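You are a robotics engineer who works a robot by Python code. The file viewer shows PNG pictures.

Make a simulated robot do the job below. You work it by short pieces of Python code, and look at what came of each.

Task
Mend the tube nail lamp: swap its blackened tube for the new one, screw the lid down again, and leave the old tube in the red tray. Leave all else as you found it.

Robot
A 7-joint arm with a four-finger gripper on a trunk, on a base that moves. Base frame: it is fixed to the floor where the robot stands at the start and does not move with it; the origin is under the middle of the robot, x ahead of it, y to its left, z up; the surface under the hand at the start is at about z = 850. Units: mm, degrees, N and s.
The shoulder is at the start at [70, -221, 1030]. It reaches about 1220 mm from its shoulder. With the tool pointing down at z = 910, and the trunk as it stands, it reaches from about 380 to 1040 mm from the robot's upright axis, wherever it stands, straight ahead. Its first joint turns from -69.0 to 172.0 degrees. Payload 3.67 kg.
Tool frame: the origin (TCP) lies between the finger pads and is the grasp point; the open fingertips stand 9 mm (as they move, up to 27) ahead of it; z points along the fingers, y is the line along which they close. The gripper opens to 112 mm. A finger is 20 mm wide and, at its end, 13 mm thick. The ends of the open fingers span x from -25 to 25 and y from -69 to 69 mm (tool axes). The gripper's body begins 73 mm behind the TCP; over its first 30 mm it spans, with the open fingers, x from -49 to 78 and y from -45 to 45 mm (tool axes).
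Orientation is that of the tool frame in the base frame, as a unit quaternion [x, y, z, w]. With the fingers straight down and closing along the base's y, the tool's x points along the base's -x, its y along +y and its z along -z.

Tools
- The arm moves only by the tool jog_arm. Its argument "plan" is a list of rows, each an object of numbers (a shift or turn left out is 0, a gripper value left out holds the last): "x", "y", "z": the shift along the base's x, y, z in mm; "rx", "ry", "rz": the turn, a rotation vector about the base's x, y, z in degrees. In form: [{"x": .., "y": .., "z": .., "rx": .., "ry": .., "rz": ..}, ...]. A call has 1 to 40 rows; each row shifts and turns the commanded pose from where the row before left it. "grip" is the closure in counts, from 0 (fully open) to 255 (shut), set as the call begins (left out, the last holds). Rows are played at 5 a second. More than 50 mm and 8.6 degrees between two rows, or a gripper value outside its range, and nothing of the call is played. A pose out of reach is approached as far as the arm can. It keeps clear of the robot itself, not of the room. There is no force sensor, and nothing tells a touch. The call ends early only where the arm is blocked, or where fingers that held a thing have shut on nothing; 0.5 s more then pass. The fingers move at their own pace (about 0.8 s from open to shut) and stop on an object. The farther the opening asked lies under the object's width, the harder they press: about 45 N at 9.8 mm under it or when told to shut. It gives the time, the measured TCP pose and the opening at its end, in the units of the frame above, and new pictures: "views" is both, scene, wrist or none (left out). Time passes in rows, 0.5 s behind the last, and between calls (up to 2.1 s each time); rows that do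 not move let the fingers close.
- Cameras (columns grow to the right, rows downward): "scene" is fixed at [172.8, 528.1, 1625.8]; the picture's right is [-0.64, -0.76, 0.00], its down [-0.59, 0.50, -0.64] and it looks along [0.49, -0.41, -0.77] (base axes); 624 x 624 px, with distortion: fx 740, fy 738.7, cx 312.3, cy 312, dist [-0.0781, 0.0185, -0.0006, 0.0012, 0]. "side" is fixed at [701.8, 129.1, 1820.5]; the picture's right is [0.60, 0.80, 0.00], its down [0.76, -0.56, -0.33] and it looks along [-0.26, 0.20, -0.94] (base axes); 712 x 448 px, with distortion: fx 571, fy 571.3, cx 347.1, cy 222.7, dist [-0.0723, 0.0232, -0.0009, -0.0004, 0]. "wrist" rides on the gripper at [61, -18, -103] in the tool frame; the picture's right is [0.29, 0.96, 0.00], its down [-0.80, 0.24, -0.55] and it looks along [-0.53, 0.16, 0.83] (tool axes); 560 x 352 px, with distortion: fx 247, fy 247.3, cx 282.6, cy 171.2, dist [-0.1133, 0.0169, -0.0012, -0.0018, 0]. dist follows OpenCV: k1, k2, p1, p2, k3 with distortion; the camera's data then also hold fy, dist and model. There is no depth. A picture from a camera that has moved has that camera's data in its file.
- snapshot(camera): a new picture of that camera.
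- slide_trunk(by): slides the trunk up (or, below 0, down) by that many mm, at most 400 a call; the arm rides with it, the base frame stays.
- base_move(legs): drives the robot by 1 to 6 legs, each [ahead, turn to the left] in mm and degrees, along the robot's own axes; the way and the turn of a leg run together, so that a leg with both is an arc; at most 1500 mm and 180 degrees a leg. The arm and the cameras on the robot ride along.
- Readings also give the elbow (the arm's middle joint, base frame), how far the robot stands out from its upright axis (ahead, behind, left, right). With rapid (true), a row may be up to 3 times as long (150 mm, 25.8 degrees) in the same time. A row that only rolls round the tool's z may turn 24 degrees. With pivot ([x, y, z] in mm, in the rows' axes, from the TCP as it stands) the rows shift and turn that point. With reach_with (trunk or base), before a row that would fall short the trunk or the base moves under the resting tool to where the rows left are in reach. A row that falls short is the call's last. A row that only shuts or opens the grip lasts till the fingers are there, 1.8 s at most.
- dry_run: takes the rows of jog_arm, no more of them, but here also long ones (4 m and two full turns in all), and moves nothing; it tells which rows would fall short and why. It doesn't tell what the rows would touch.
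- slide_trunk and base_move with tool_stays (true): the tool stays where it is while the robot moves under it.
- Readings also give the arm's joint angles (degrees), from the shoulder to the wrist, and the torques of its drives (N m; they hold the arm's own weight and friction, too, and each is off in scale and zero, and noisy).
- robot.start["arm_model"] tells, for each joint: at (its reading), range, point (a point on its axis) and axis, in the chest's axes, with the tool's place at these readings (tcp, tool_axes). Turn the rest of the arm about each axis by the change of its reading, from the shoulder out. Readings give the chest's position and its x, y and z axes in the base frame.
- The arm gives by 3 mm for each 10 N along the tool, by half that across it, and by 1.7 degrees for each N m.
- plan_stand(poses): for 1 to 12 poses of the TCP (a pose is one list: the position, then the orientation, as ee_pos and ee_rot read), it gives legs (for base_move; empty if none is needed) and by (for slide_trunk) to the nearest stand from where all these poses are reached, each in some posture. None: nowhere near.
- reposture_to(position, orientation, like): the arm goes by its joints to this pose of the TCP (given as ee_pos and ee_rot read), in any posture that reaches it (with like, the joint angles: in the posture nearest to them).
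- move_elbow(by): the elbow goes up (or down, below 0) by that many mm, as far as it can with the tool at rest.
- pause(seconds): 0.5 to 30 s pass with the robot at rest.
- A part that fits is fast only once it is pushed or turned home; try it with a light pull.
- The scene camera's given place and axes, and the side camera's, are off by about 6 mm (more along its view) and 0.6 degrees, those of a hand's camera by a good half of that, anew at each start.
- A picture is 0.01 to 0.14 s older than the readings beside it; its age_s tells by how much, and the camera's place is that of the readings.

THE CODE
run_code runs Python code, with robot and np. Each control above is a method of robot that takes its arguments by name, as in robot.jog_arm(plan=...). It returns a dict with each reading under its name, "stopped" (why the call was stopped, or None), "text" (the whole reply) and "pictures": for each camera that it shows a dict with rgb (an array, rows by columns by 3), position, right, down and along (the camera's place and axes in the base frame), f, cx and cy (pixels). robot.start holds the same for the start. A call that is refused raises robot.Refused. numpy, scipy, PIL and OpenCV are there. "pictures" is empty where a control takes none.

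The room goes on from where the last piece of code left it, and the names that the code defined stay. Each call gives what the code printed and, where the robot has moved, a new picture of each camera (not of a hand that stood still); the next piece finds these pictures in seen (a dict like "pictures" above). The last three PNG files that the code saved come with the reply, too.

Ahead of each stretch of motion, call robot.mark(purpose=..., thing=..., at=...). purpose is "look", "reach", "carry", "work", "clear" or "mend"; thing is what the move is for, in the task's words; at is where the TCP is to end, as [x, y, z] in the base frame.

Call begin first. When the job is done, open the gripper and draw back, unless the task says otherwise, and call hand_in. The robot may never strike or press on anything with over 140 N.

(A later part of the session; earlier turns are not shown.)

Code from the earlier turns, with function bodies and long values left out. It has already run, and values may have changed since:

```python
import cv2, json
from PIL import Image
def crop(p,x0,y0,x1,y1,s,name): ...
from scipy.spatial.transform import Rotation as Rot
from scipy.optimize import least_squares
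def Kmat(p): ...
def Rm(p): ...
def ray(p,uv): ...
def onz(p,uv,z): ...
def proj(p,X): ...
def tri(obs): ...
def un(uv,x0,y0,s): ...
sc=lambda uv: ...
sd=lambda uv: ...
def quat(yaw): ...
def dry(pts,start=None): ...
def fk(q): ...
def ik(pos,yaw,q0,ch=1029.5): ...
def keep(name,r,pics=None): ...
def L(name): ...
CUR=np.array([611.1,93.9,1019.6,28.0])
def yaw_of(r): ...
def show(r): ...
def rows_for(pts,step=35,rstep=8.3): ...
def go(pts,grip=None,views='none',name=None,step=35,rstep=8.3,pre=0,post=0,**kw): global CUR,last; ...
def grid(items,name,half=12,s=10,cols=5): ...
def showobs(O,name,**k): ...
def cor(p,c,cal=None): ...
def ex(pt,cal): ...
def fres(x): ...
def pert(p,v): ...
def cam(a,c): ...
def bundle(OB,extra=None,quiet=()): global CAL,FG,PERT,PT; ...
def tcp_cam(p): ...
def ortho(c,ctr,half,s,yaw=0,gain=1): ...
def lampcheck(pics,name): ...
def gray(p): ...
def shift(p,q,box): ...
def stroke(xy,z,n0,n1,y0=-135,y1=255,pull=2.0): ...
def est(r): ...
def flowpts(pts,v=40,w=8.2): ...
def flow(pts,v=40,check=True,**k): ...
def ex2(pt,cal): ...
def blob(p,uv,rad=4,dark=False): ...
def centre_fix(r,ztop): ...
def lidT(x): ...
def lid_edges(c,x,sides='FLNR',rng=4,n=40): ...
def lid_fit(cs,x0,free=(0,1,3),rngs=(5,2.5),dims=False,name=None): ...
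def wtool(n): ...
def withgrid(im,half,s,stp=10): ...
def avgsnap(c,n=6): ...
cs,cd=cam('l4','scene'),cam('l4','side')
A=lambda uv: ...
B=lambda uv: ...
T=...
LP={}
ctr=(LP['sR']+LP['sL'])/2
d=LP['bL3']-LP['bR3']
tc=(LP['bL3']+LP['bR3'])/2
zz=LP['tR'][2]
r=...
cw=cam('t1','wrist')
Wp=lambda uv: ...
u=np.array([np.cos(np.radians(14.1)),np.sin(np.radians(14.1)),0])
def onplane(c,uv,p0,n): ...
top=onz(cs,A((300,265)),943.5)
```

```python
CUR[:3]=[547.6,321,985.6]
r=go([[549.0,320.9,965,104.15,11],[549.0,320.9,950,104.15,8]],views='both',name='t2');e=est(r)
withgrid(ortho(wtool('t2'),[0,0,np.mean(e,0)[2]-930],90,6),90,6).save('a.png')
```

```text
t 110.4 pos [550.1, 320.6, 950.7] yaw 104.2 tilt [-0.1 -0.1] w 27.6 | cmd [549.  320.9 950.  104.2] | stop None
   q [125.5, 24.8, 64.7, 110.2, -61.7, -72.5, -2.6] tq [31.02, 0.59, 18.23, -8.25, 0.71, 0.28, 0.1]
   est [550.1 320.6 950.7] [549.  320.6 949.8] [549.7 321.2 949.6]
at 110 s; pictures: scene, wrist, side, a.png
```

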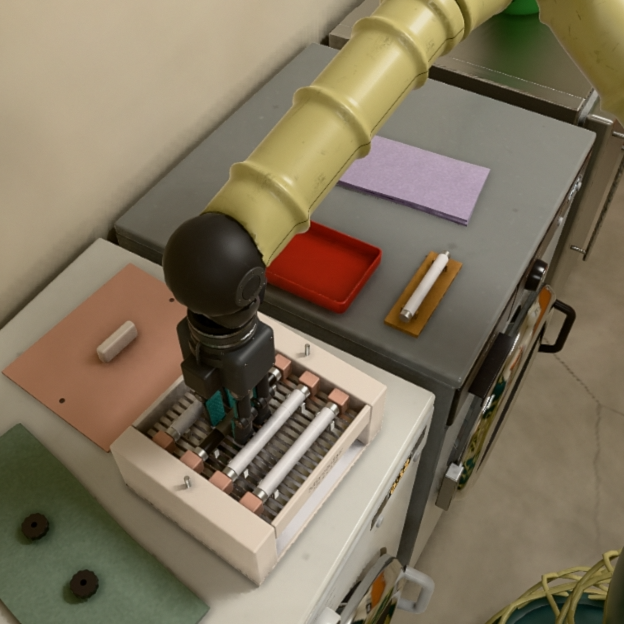

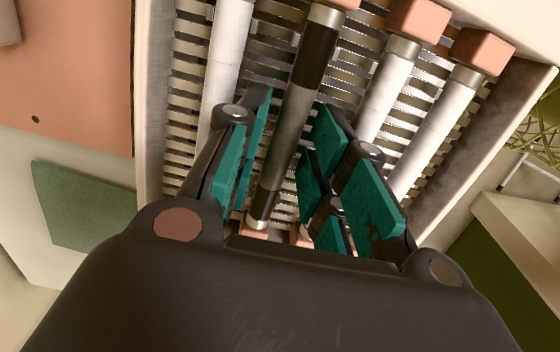

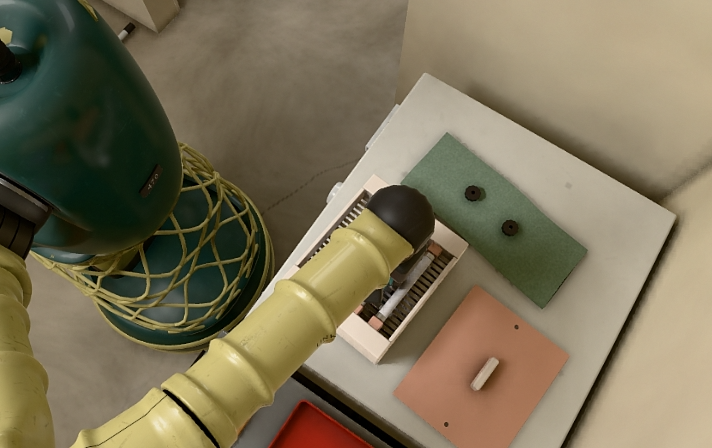

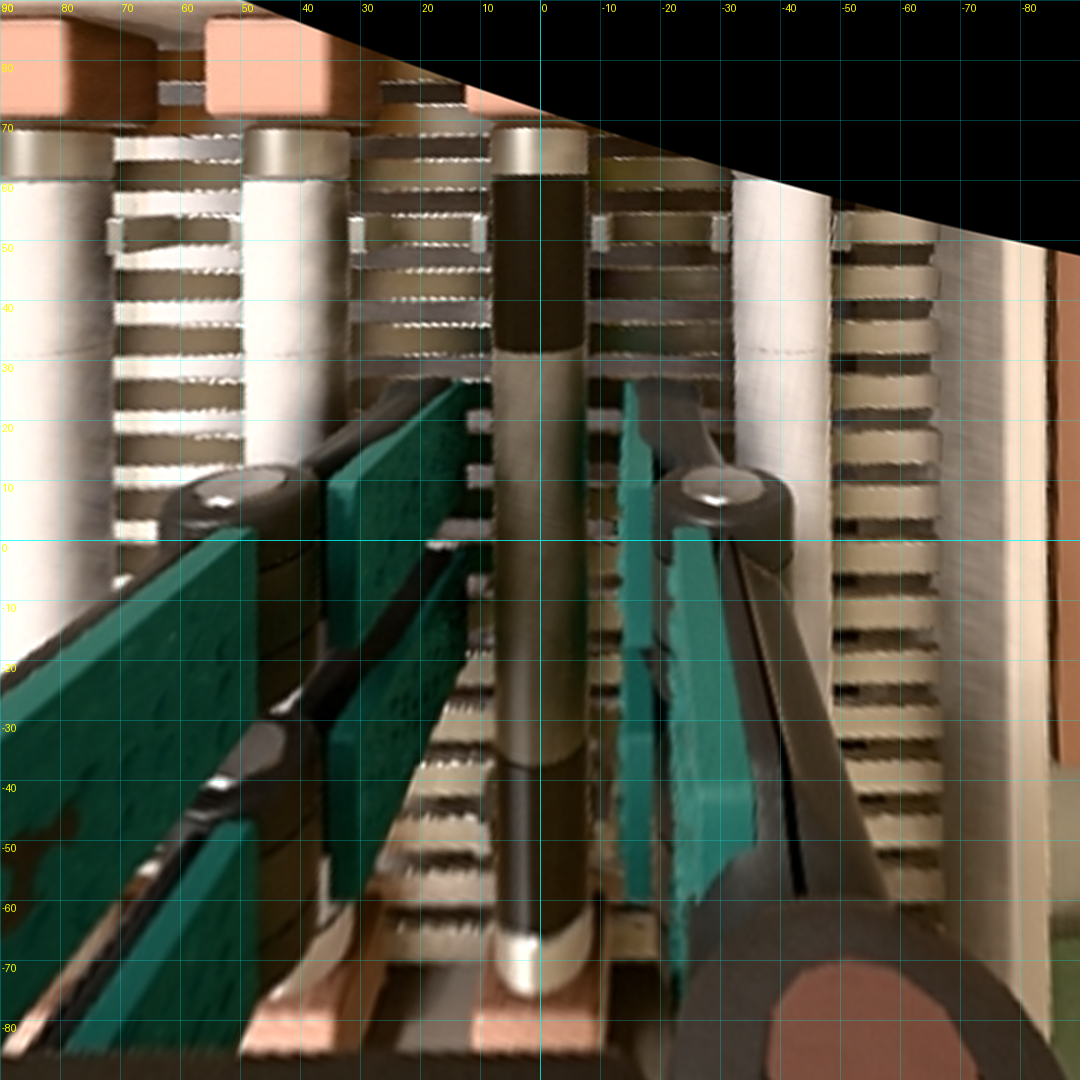

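```python
CUR[:3]=[549.5,320.8,950]
robot.mark(purpose='work',thing="the blackened tube",at=[549.5,320.8,957])
r=go([],grip=230,post=2,views='both',name='t3');est(r)
r=go([[549.5,320.8,957,104.15,1.8]],views='both',name='t4');e=est(r)
print('lamp',shift(L('t2')['pics']['scene'],L('t4')['pics']['scene'],(235,525,290,590)),shift(L('t2')['pics']['scene'],L('t4')['pics']['scene'],(360,365,400,440)),shift(L('t2')['pics']['scene'],L('t4')['pics']['scene'],(105,425,140,480)))
Image.fromarray(np.vstack([L(n)['pics']['wrist']['rgb'][:260,100:540] for n in('t3','t4')]).astype('uint8')).resize((880,1040),Image.BICUBIC).save('a.png')
```

```text
t 111.1 pos [550.4, 320.6, 950.6] yaw 104.2 tilt [-0.1 -0.1] w 15.5 | cmd [549.5 320.8 950.  104.2] | stop None
   q [125.5, 24.8, 64.7, 110.2, -61.8, -72.4, -2.5] tq [31.1, 0.55, 17.98, -7.96, 0.79, 0.05, 0.12]
   est [550.4 320.6 950.6] [549.3 321.1 949.7] [550.  321.2 949.5]
t 112.4 pos [550.1, 319.7, 958.2] yaw 104.2 tilt [-0.1  0.1] w 15.5 | cmd [549.5 320.8 957.  104.2] | stop None
   q [126.0, 24.9, 64.9, 110.0, -61.2, -72.9, -2.9] tq [30.47, 0.69, 17.41, -8.73, 0.71, 0.05, 0.04]
   est [550.1 319.7 958.2] [549.4 320.3 957.2] [549.3 320.  956.6]
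lamp ([0.05, 0.01], 0.999) ([0.06, 0.05], 0.999) ([-0.03, 0.13], 0.996)
at 112 s; pictures: scene, wrist, side, a.png
```

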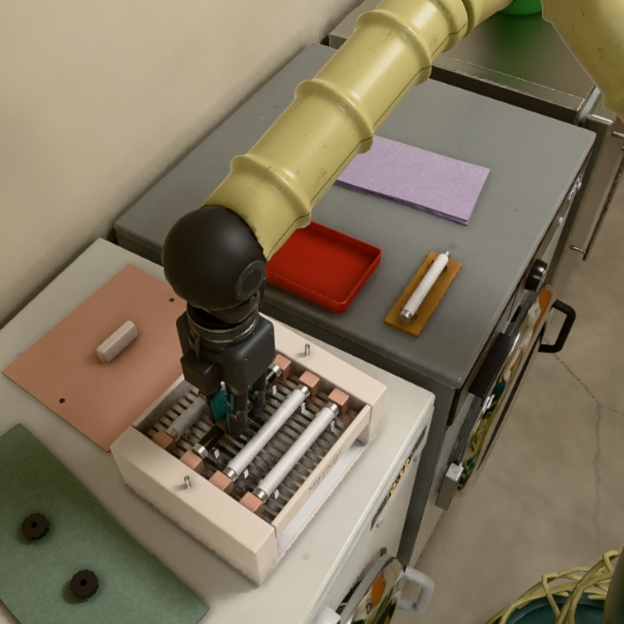

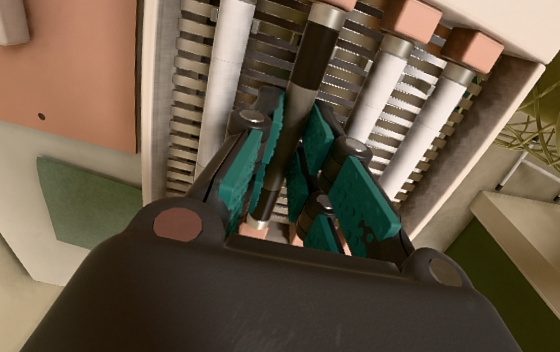

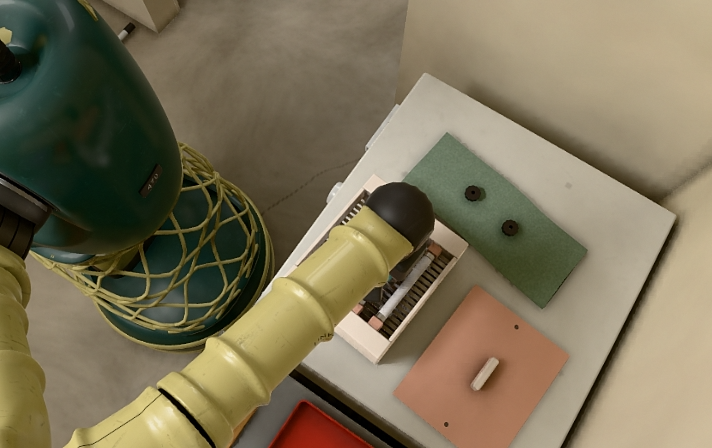

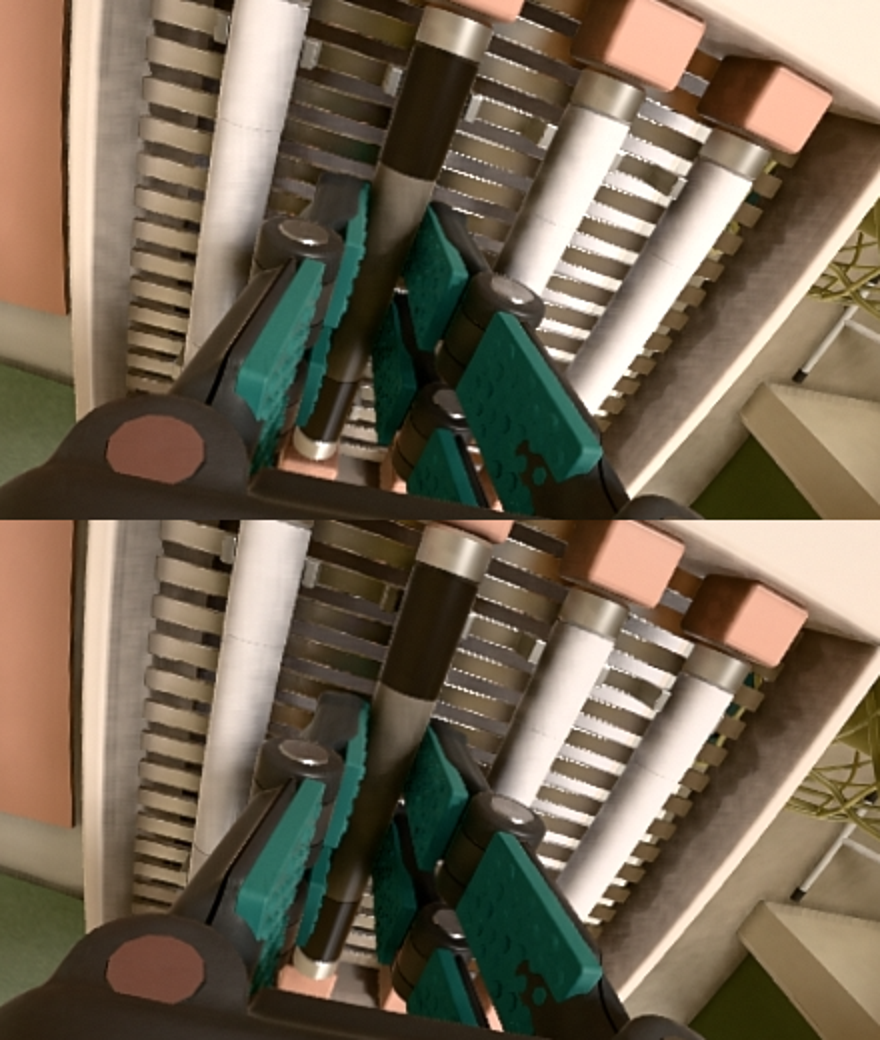

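```python
c0=cam('start','scene');d0=cam('start','side')
X,e_=tri([(c0,un((466,711),210,100,3.5)),(d0,un((570,321),160,320,4))]);print(X,e_)
TR=np.array([onz(c0,un(uv,210,100,3.5),X[2]) for uv in [(197,364),(602,526),(467,712),(44,527)]]);print(TR,TR.mean(0),np.degrees(np.arctan2(*(TR[0]-TR[1]+TR[3]-TR[2])[1::-1])))
kc=np.mean([PT[k] for k in('kFL','kFR','kNL','kNR')],0);d=PT['kFL']-PT['kFR']+PT['kNL']-PT['kNR'];print('card',kc,np.degrees(np.arctan2(d[1],d[0])))
tcx,tcy=TR.mean(0)[:2]
CUR[:3]=[549.6,320,957.3]
robot.mark(purpose='carry',thing="the old tube",at=[tcx,tcy,881])
r=flow([[549.6,320,972,104.15,7],[555,312,1003,100,22],[630,210,1010,70],[tcx-8,tcy+12,975,32],[tcx,tcy,915,19.6,30],[tcx,tcy,890,19.6,13],[tcx,tcy,881,19.6,4]],views='both',name='t5');est(r)
crop(r['pictures']['scene'],130,320,370,540,5,'a.png')
```

```text
[628.8  95.3 872.9] [0.6, 0.6]
[[849.3  53.9 872.9]
 [666.6 -12.4 872.9]
 [627.8  94.8 872.9]
 [811.9 161.  872.9]] [738.9  74.3 872.9] 19.869385945001437
card [582.9 -16.4 855.8] 109.56093607402275
t 116.3 pos [738.8, 72.2, 880.0] yaw 19.3 tilt [ 0.2 -0.2] w 15.5 | cmd [738.9  74.3 881.   19.6] | stop None
   q [134.3, 47.2, 40.3, 111.6, -67.2, -68.4, 55.6] tq [27.46, -15.51, 17.98, -6.01, 0.67, 0.19, 0.12]
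   est [738.8  72.2 880. ] [738.   73.4 881.2] [737.9  73.1 880.7]
at 116 s; pictures: scene, wrist, side, a.png
```

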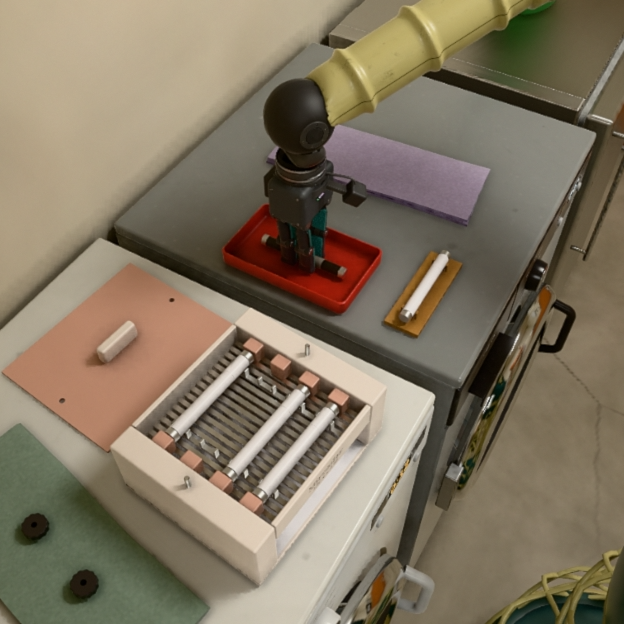

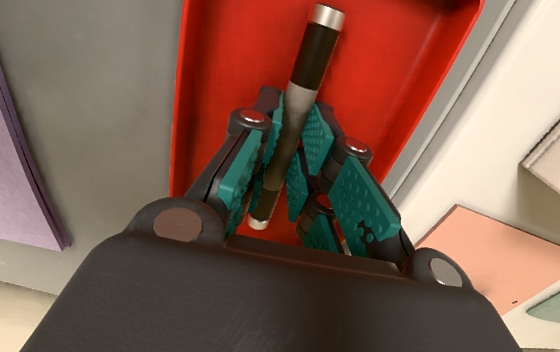

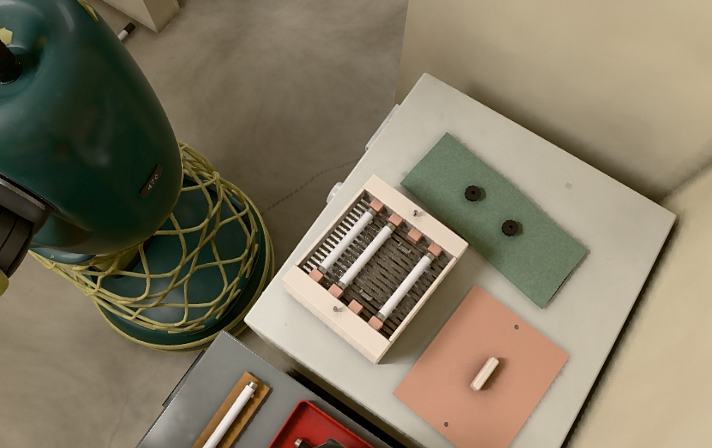

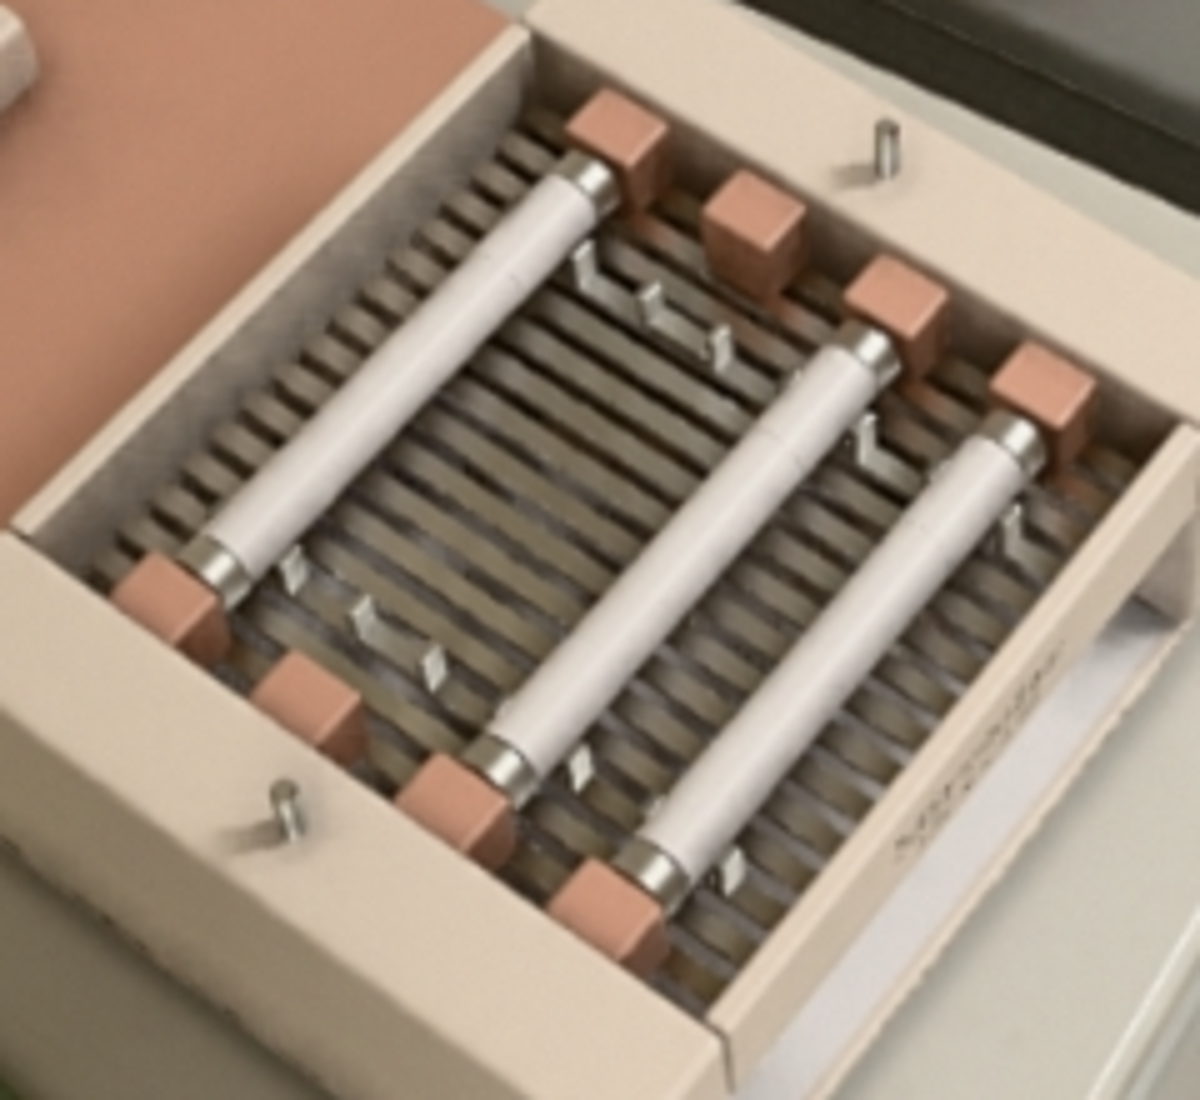

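```python
keep('t5',r,dict(seen))
w0=cam('start','wrist')
a,ea=tri([(c0,un((268,579),370,230,7)),(d0,un((362,275),160,320,4)),(w0,un((649,257),350,80,5))])
b,eb=tri([(c0,un((518,190),370,230,7)),(w0,un((186,271),350,80,5))])
print(a,ea,b,eb,np.linalg.norm(a-b));NT=(a+b)/2;print(NT,np.degrees(np.arctan2(*(a-b)[1::-1])))
ims=[np.asarray(withgrid(ortho(c,NT,80,6,19.6),80,6))[330:630] for c in(c0,d0,w0)]
Image.fromarray(np.vstack(ims)).save('a.png')
```

```text
[562.9  38.6 870.6] [0.9, 1.9, 1.3] [602.1 -72.1 870.3] [0.2, 0.2] 117.45715221247872
[582.5 -16.8 870.5] 109.49480106806696
at 116 s; pictures: a.png
```

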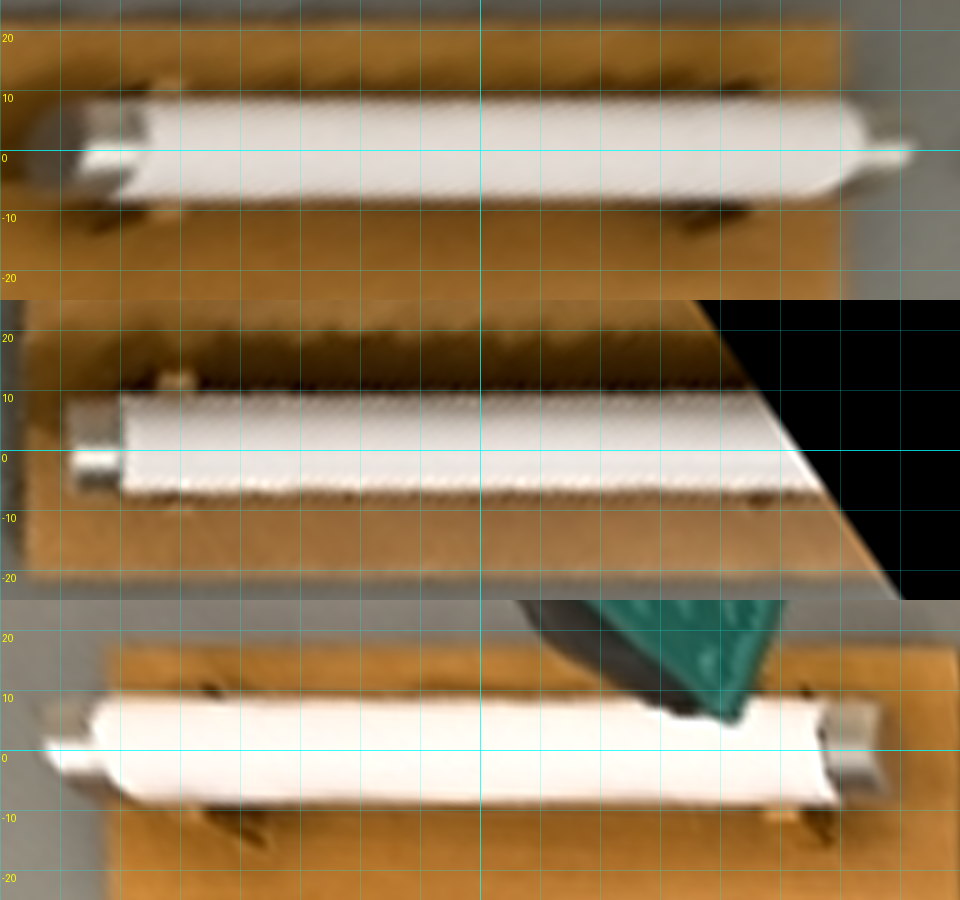

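```python
CUR[:]=[738.2,73,880.6,19.4]
robot.mark(purpose='clear',thing="the old tube",at=[738.2,73,912])
r=go([[738.2,73,912,19.4,16]],grip=182,pre=1,views='wrist',name='t6')
robot.mark(purpose='reach',thing="the new tube",at=[582.9,-16.5,890.5])
r=flow([[715,60,942,40],[630,10,948,82],[585,-15,928,105,20],[582.9,-16.5,910,109.55,12]],views='both',name='n1');e=est(r)
withgrid(ortho(wtool('n1'),[0,0,np.mean(e,0)[2]-870.5],90,6),90,6).save('a.png')
```

```text
t 117.6 pos [738.5, 73.5, 912.0] yaw 19.3 tilt [ 0.1 -0.1] w 32.1 | cmd [738.2  73.  912.   19.4] | stop None
   q [135.9, 47.6, 41.8, 110.9, -65.5, -71.1, 54.9] tq [27.34, -14.26, 17.23, -8.0, 0.72, 0.1, 0.12]
t 120.5 pos [582.2, -16.3, 909.6] yaw 109.8 tilt [0.  0.3] w 32.1 | cmd [582.9 -16.5 910.  109.5] | stop None
   q [140.2, 65.7, 47.8, 134.8, -73.1, -80.6, -21.4] tq [19.07, -20.53, 16.52, -5.7, 0.76, 0.1, 0.11]
   est [582.2 -16.3 909.6] [582.6 -15.5 910.3] [583.5 -16.5 909.2]
at 120 s; pictures: scene, wrist, side, a.png
```

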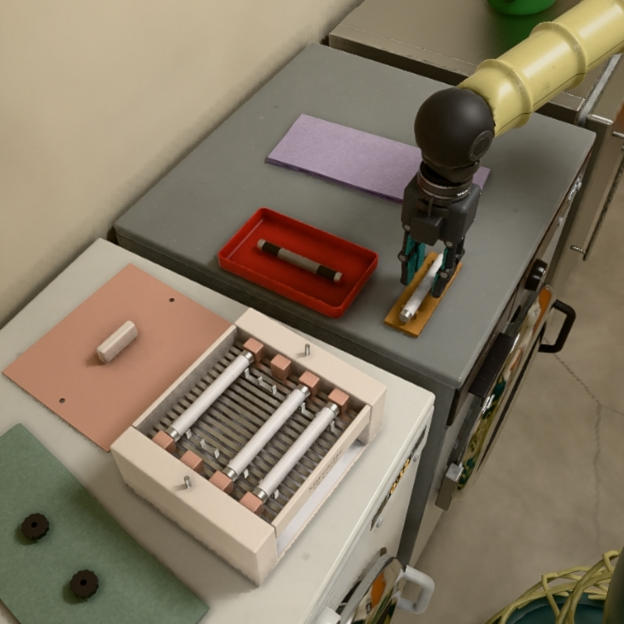

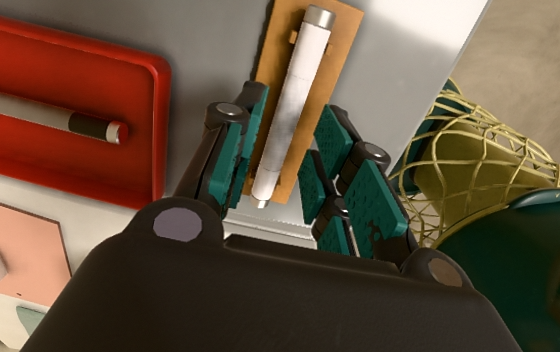

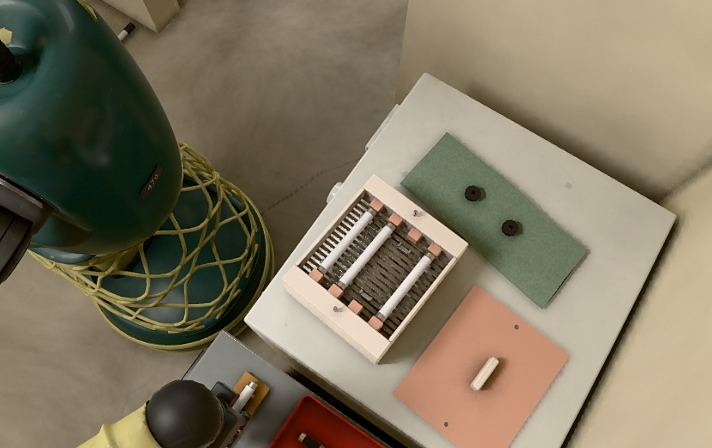

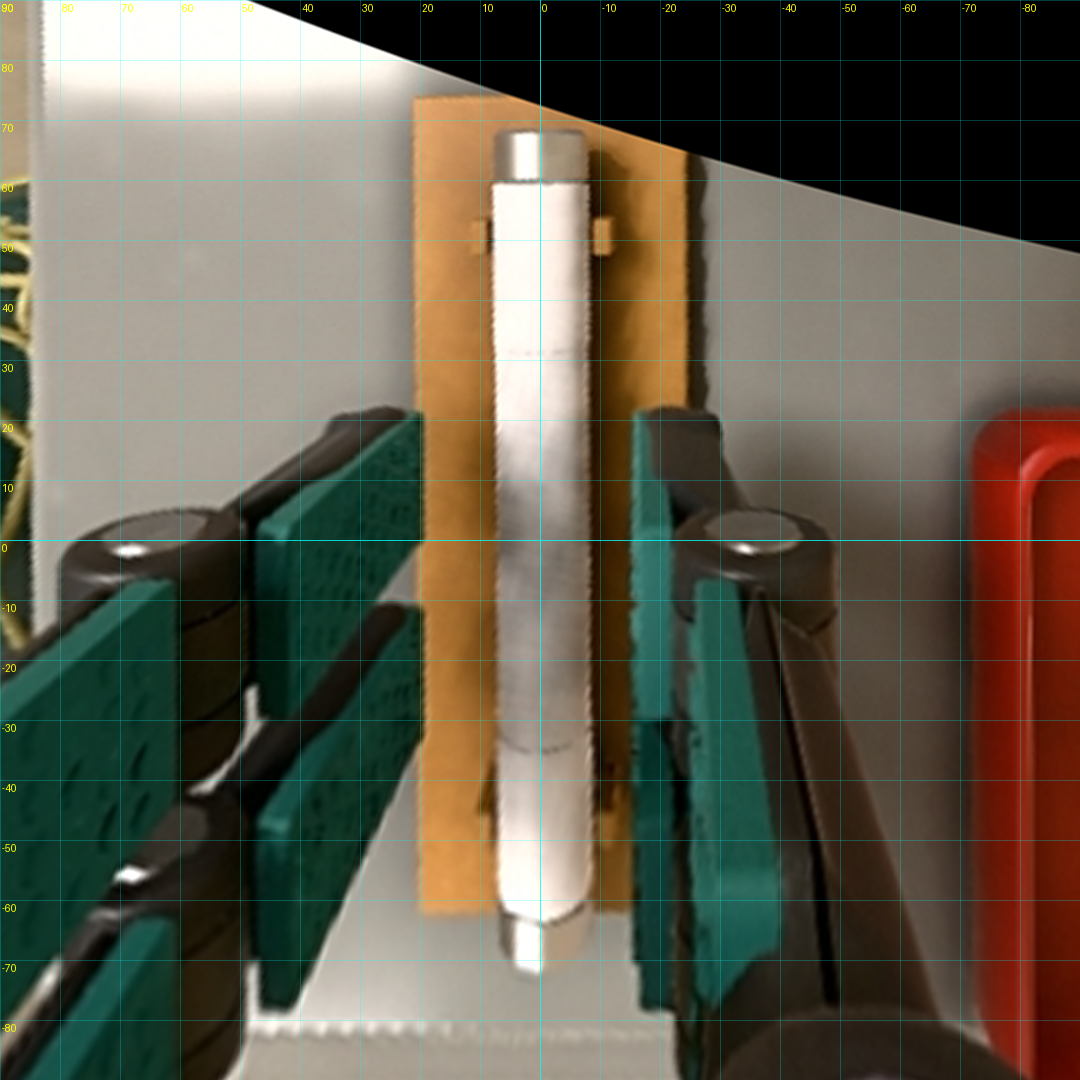

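```python
CUR[:]=[582.8,-16.1,909.7,109.8]
r=go([[582.8,-15.5,890.5,109.55,10]],views='wrist',name='n2');est(r)
robot.mark(purpose='carry',thing="the new tube",at=[549.5,320.8,950])
r=go([],grip=230,post=2,views='wrist',name='n3');est(r)
if 13<r['gripper_width']<18:
    r=flow([[582.8,-15.5,908,109.55,9],[580,10,975,108.5],[566,150,1015,106.5],[552,300,1005,104.5,35],[549.5,320.8,985,104.15,15],[549.5,320.8,971,104.15,7]],views='both',name='n4');e=est(r)
    a=withgrid(ortho(wtool('n4'),[0,0,20],90,6),90,6);b=withgrid(ortho(wtool('n4'),[0,0,np.mean(e,0)[2]-930],90,6),90,6)
    a.save('a.png');b.save('b.png')
```

```text
t 121.3 pos [584.9, -15.4, 891.1] yaw 109.8 tilt [0.  0.3] w 32.1 | cmd [582.8 -15.5 890.5 109.5] | stop None
   q [139.0, 65.6, 46.6, 135.2, -75.1, -78.9, -20.9] tq [18.65, -19.98, 16.63, -4.67, 0.56, 0.12, 0.03]
   est [584.9 -15.4 891.1] [583.6 -14.9 892.3] [582.7 -14.6 890.8]
t 122.0 pos [584.5, -15.2, 890.7] yaw 109.8 tilt [0.  0.3] w 15.5 | cmd [582.8 -15.5 890.5 109.5] | stop None
   q [139.0, 65.6, 46.5, 135.3, -75.1, -78.8, -20.9] tq [17.43, -19.81, 16.79, -4.58, 0.61, 0.2, 0.14]
   est [584.5 -15.2 890.7] [582.6 -14.9 891.4] [582.4 -14.4 890.4]
t 125.7 pos [550.2, 320.1, 970.5] yaw 104.2 tilt [-0.1  0.1] w 15.5 | cmd [549.5 320.8 971.  104.2] | stop None
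   q [130.6, 23.1, 60.8, 109.4, -56.8, -70.2, -5.7] tq [29.82, 0.0, 16.51, -9.89, 0.54, 0.22, 0.17]
   est [550.2 320.1 970.5] [549.  322.2 971.9] [550.1 320.2 970.1]
at 126 s; pictures: scene, wrist, side, a.png, b.png
```

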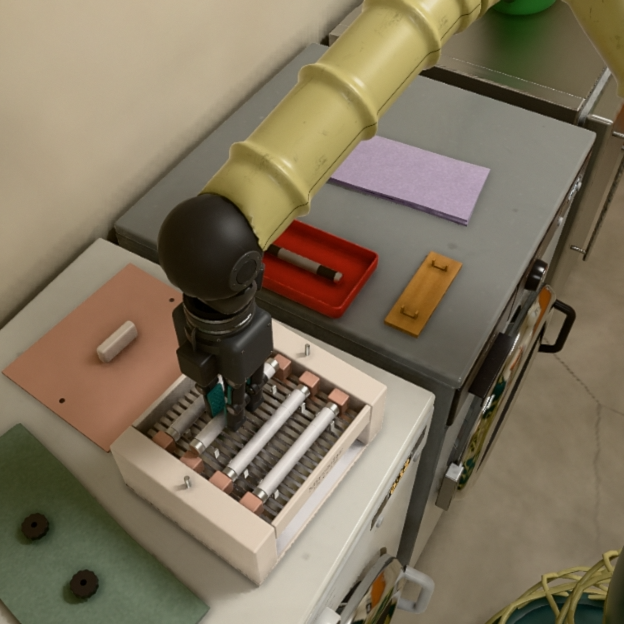

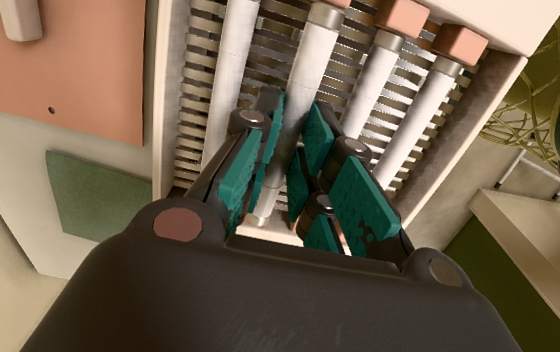

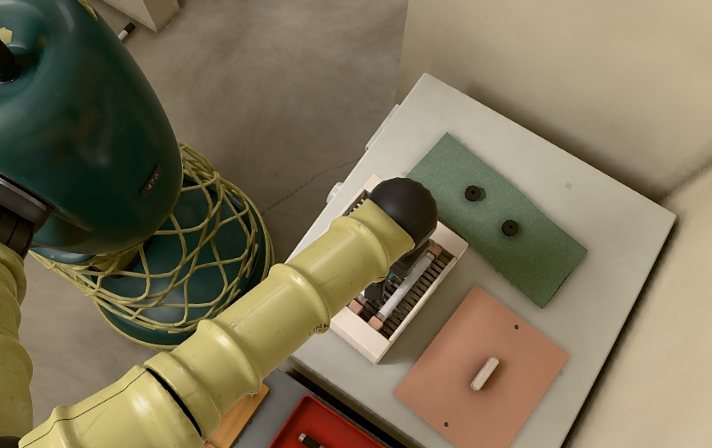

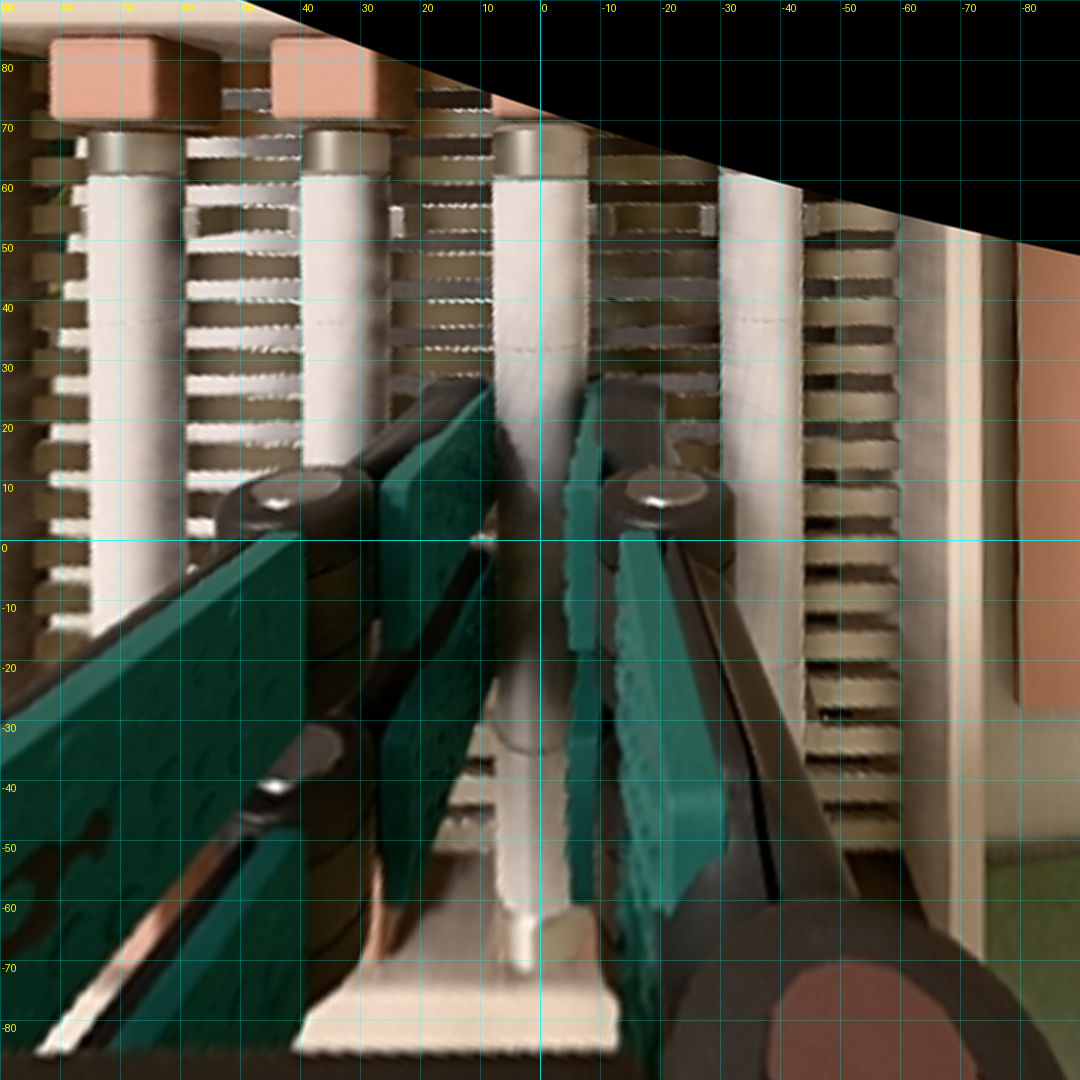

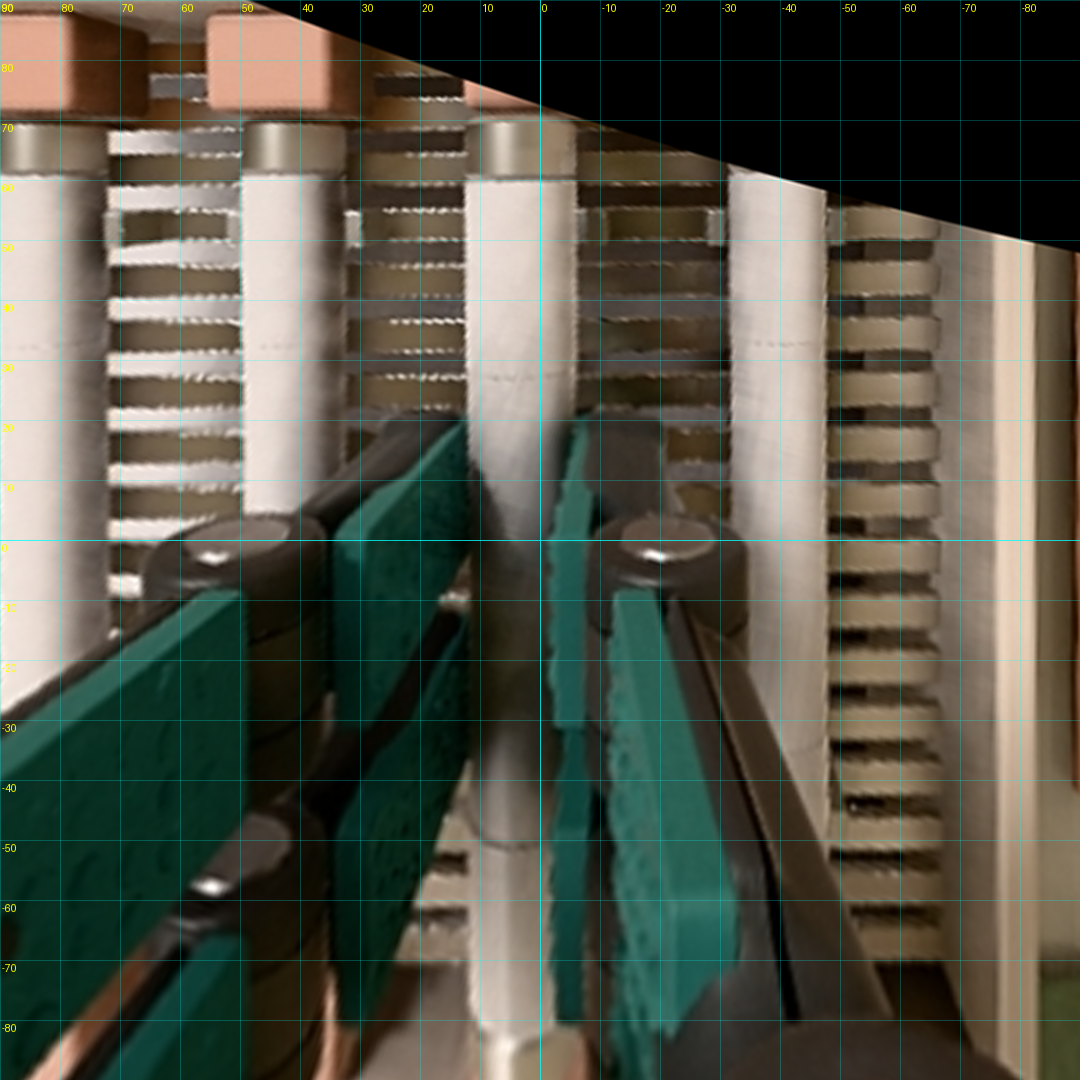

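```python
def moved(c,x):  # camera given in tool frame -> in the reference frame, where the tool has pose x
    R=Rot.from_rotvec(np.radians(x[3:])).as_matrix();q=dict(c);q['position']=R@c['position']+x[:3];q['right'],q['down'],q['along']=(R@Rm(c).T).T;return q
def track(ref,new,pts,x0,half=12,s=3,pri=.15,vb=False):
    cr,cn=wtool(ref),wtool(new);x=np.r_[x0,np.zeros(6-len(x0))].astype(float);xr=x.copy()
    g=lambda im:cv2.cvtColor(im,cv2.COLOR_RGB2GRAY).astype('float32')
    for it in range(3):
        c=moved(cn,x);ob=[]
        for X in pts:
            a=g(ortho(cr,X,half,s));b=g(ortho(c,X,half+5,s));M=np.array([[1,0,5*s],[0,1,5*s]],'float32')
            try: cc,M=cv2.findTransformECC(a,b,M,cv2.MOTION_TRANSLATION,(3,60,1e-5),None,3)
            except cv2.error: continue
            if cc>.85: du,dv=M[:,2]/s-5;ob.append((X,proj(c,np.array(X)+[-dv,-du,0])[0],cc))
        f=lambda y:np.r_[np.ravel([(proj(moved(cn,y),X)[0]-uv)/.25 for X,uv,_ in ob]),(y[3:5]-xr[3:5])/pri]
        so=least_squares(f,x,loss='soft_l1');x=so.x
    print(new,'vs',ref,np.round(x,2).tolist(),len(ob),'rms %.2f'%np.sqrt(np.mean(so.fun**2)));return x
c3=wtool('t3')
TP=[onz(c3,uv,z) for uv,z in(((416,33),12),((441,45),12),((485,58),12),((499,73),12),((558,64),7),((256,27),21),((374,67),21),((36,119),96),((131,156),96),((33,161),93))]
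track('t3','t2',TP,[0,0,0]);track('t3','t4',TP,[0,0,-7]);track('t3','n4',TP,[0,0,-20.5])
CUR[:]=[550,320.6,970.6,104.15]
r=go([[549.5,320.1,964,104.15,4],[549.5,320.1,956,104.15,2.7]],views='both',name='n5');e=est(r)
track('t3','n5',TP,[0,0,-6])
withgrid(ortho(wtool('n5'),[0,0,22],90,6),90,6).save('a.png')
```

```text
t2 vs t3 [-0.07, 0.33, 0.04, -0.02, 0.0, -0.02] 10 rms 0.43
t4 vs t3 [0.31, 0.29, -7.69, -0.0, -0.04, -0.05] 9 rms 2.18
n4 vs t3 [-1.0, -0.42, -20.98, -0.09, -0.03, -0.01] 8 rms 0.45
t 127.1 pos [549.8, 321.6, 957.5] yaw 104.2 tilt [ 0. -0.] w 15.5 | cmd [549.5 320.1 956.  104.2] | stop None
   q [130.0, 22.8, 59.9, 109.9, -57.6, -68.9, -5.3] tq [30.25, 0.46, 17.12, -9.8, 0.78, 0.42, 0.12]
   est [549.8 321.6 957.5] [549.4 322.  956.6] [549.3 319.8 954.9]
n5 vs t3 [-0.51, -0.33, -6.63, -0.09, -0.16, 0.04] 9 rms 2.06
at 127 s; pictures: scene, wrist, side, a.png
```

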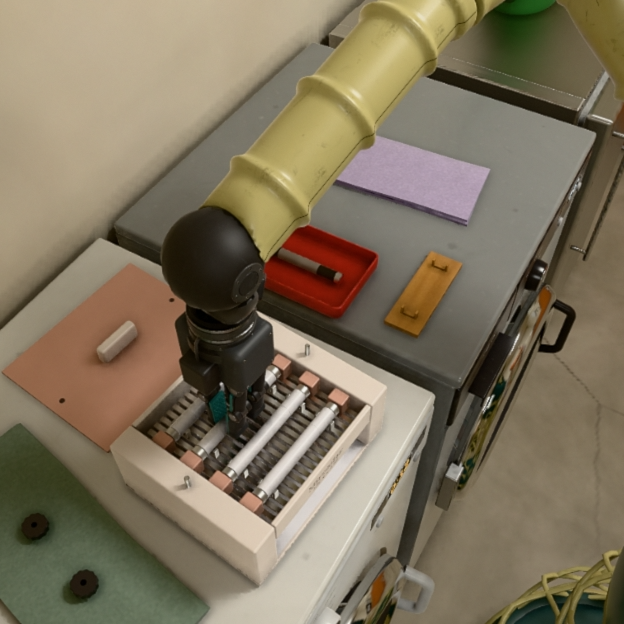

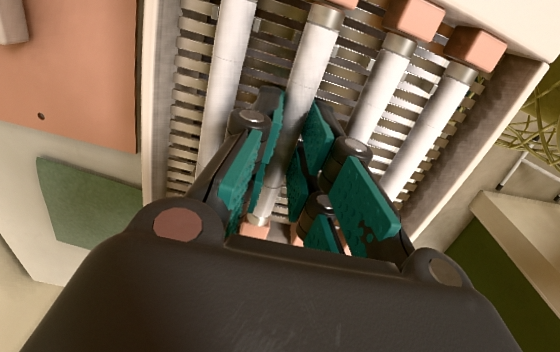

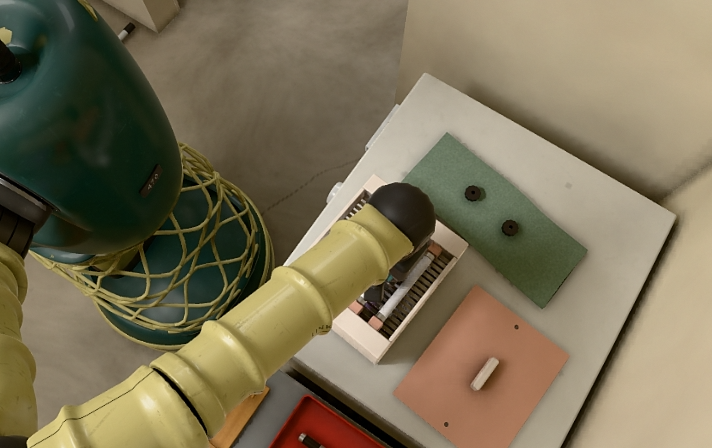

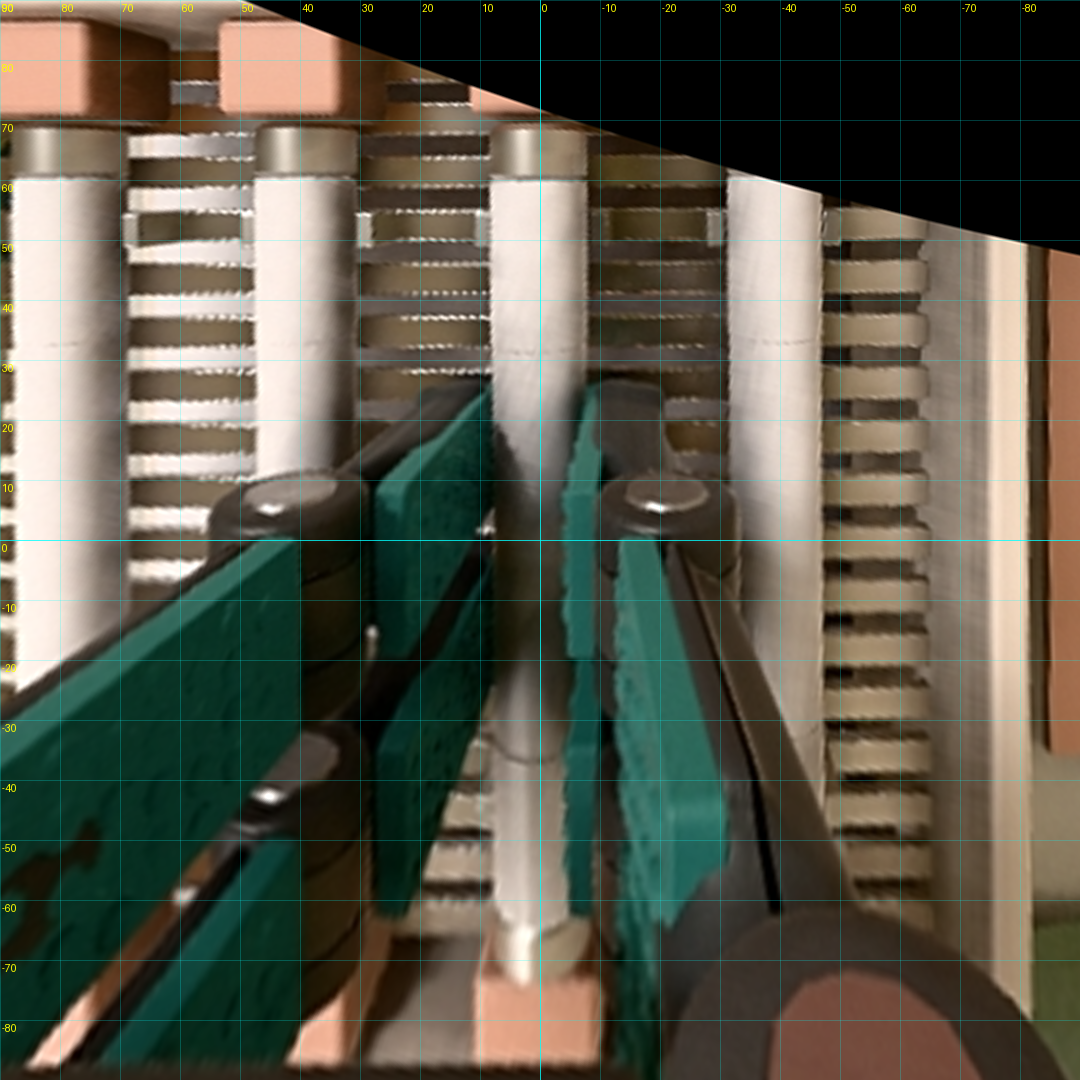

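```python
CUR[2]=956.6
robot.mark(purpose='work',thing="the new tube",at=[549.5,320.1,951])
r=go([[549.5,320.1,947.8,104.15,2.2]],post=1,views='both',name='n6');e=est(r)
x=track('t3','n6',TP,[0,0,-2])
withgrid(ortho(wtool('n6'),[0,0,20-x[2]],90,6),90,6).save('a.png')
crop(r['pictures']['scene'],130,320,370,540,5,'b.png')
```

```text
t 128.1 pos [549.3, 319.3, 952.7] yaw 104.2 tilt [-0.   0.2] w 15.5 | cmd [549.5 320.1 947.8 104.2] | stop None
   q [129.9, 22.8, 59.6, 110.0, -57.7, -68.4, -5.3] tq [24.85, -1.73, 11.7, -8.05, 0.19, 0.86, 0.13]
   est [549.3 319.3 952.7] [549.7 321.5 953.8] [550.8 320.3 952.1]
n6 vs t3 [-0.03, 0.07, -2.89, 0.07, -0.04, 0.01] 10 rms 6.01
at 128 s; pictures: scene, wrist, side, a.png, b.png
```

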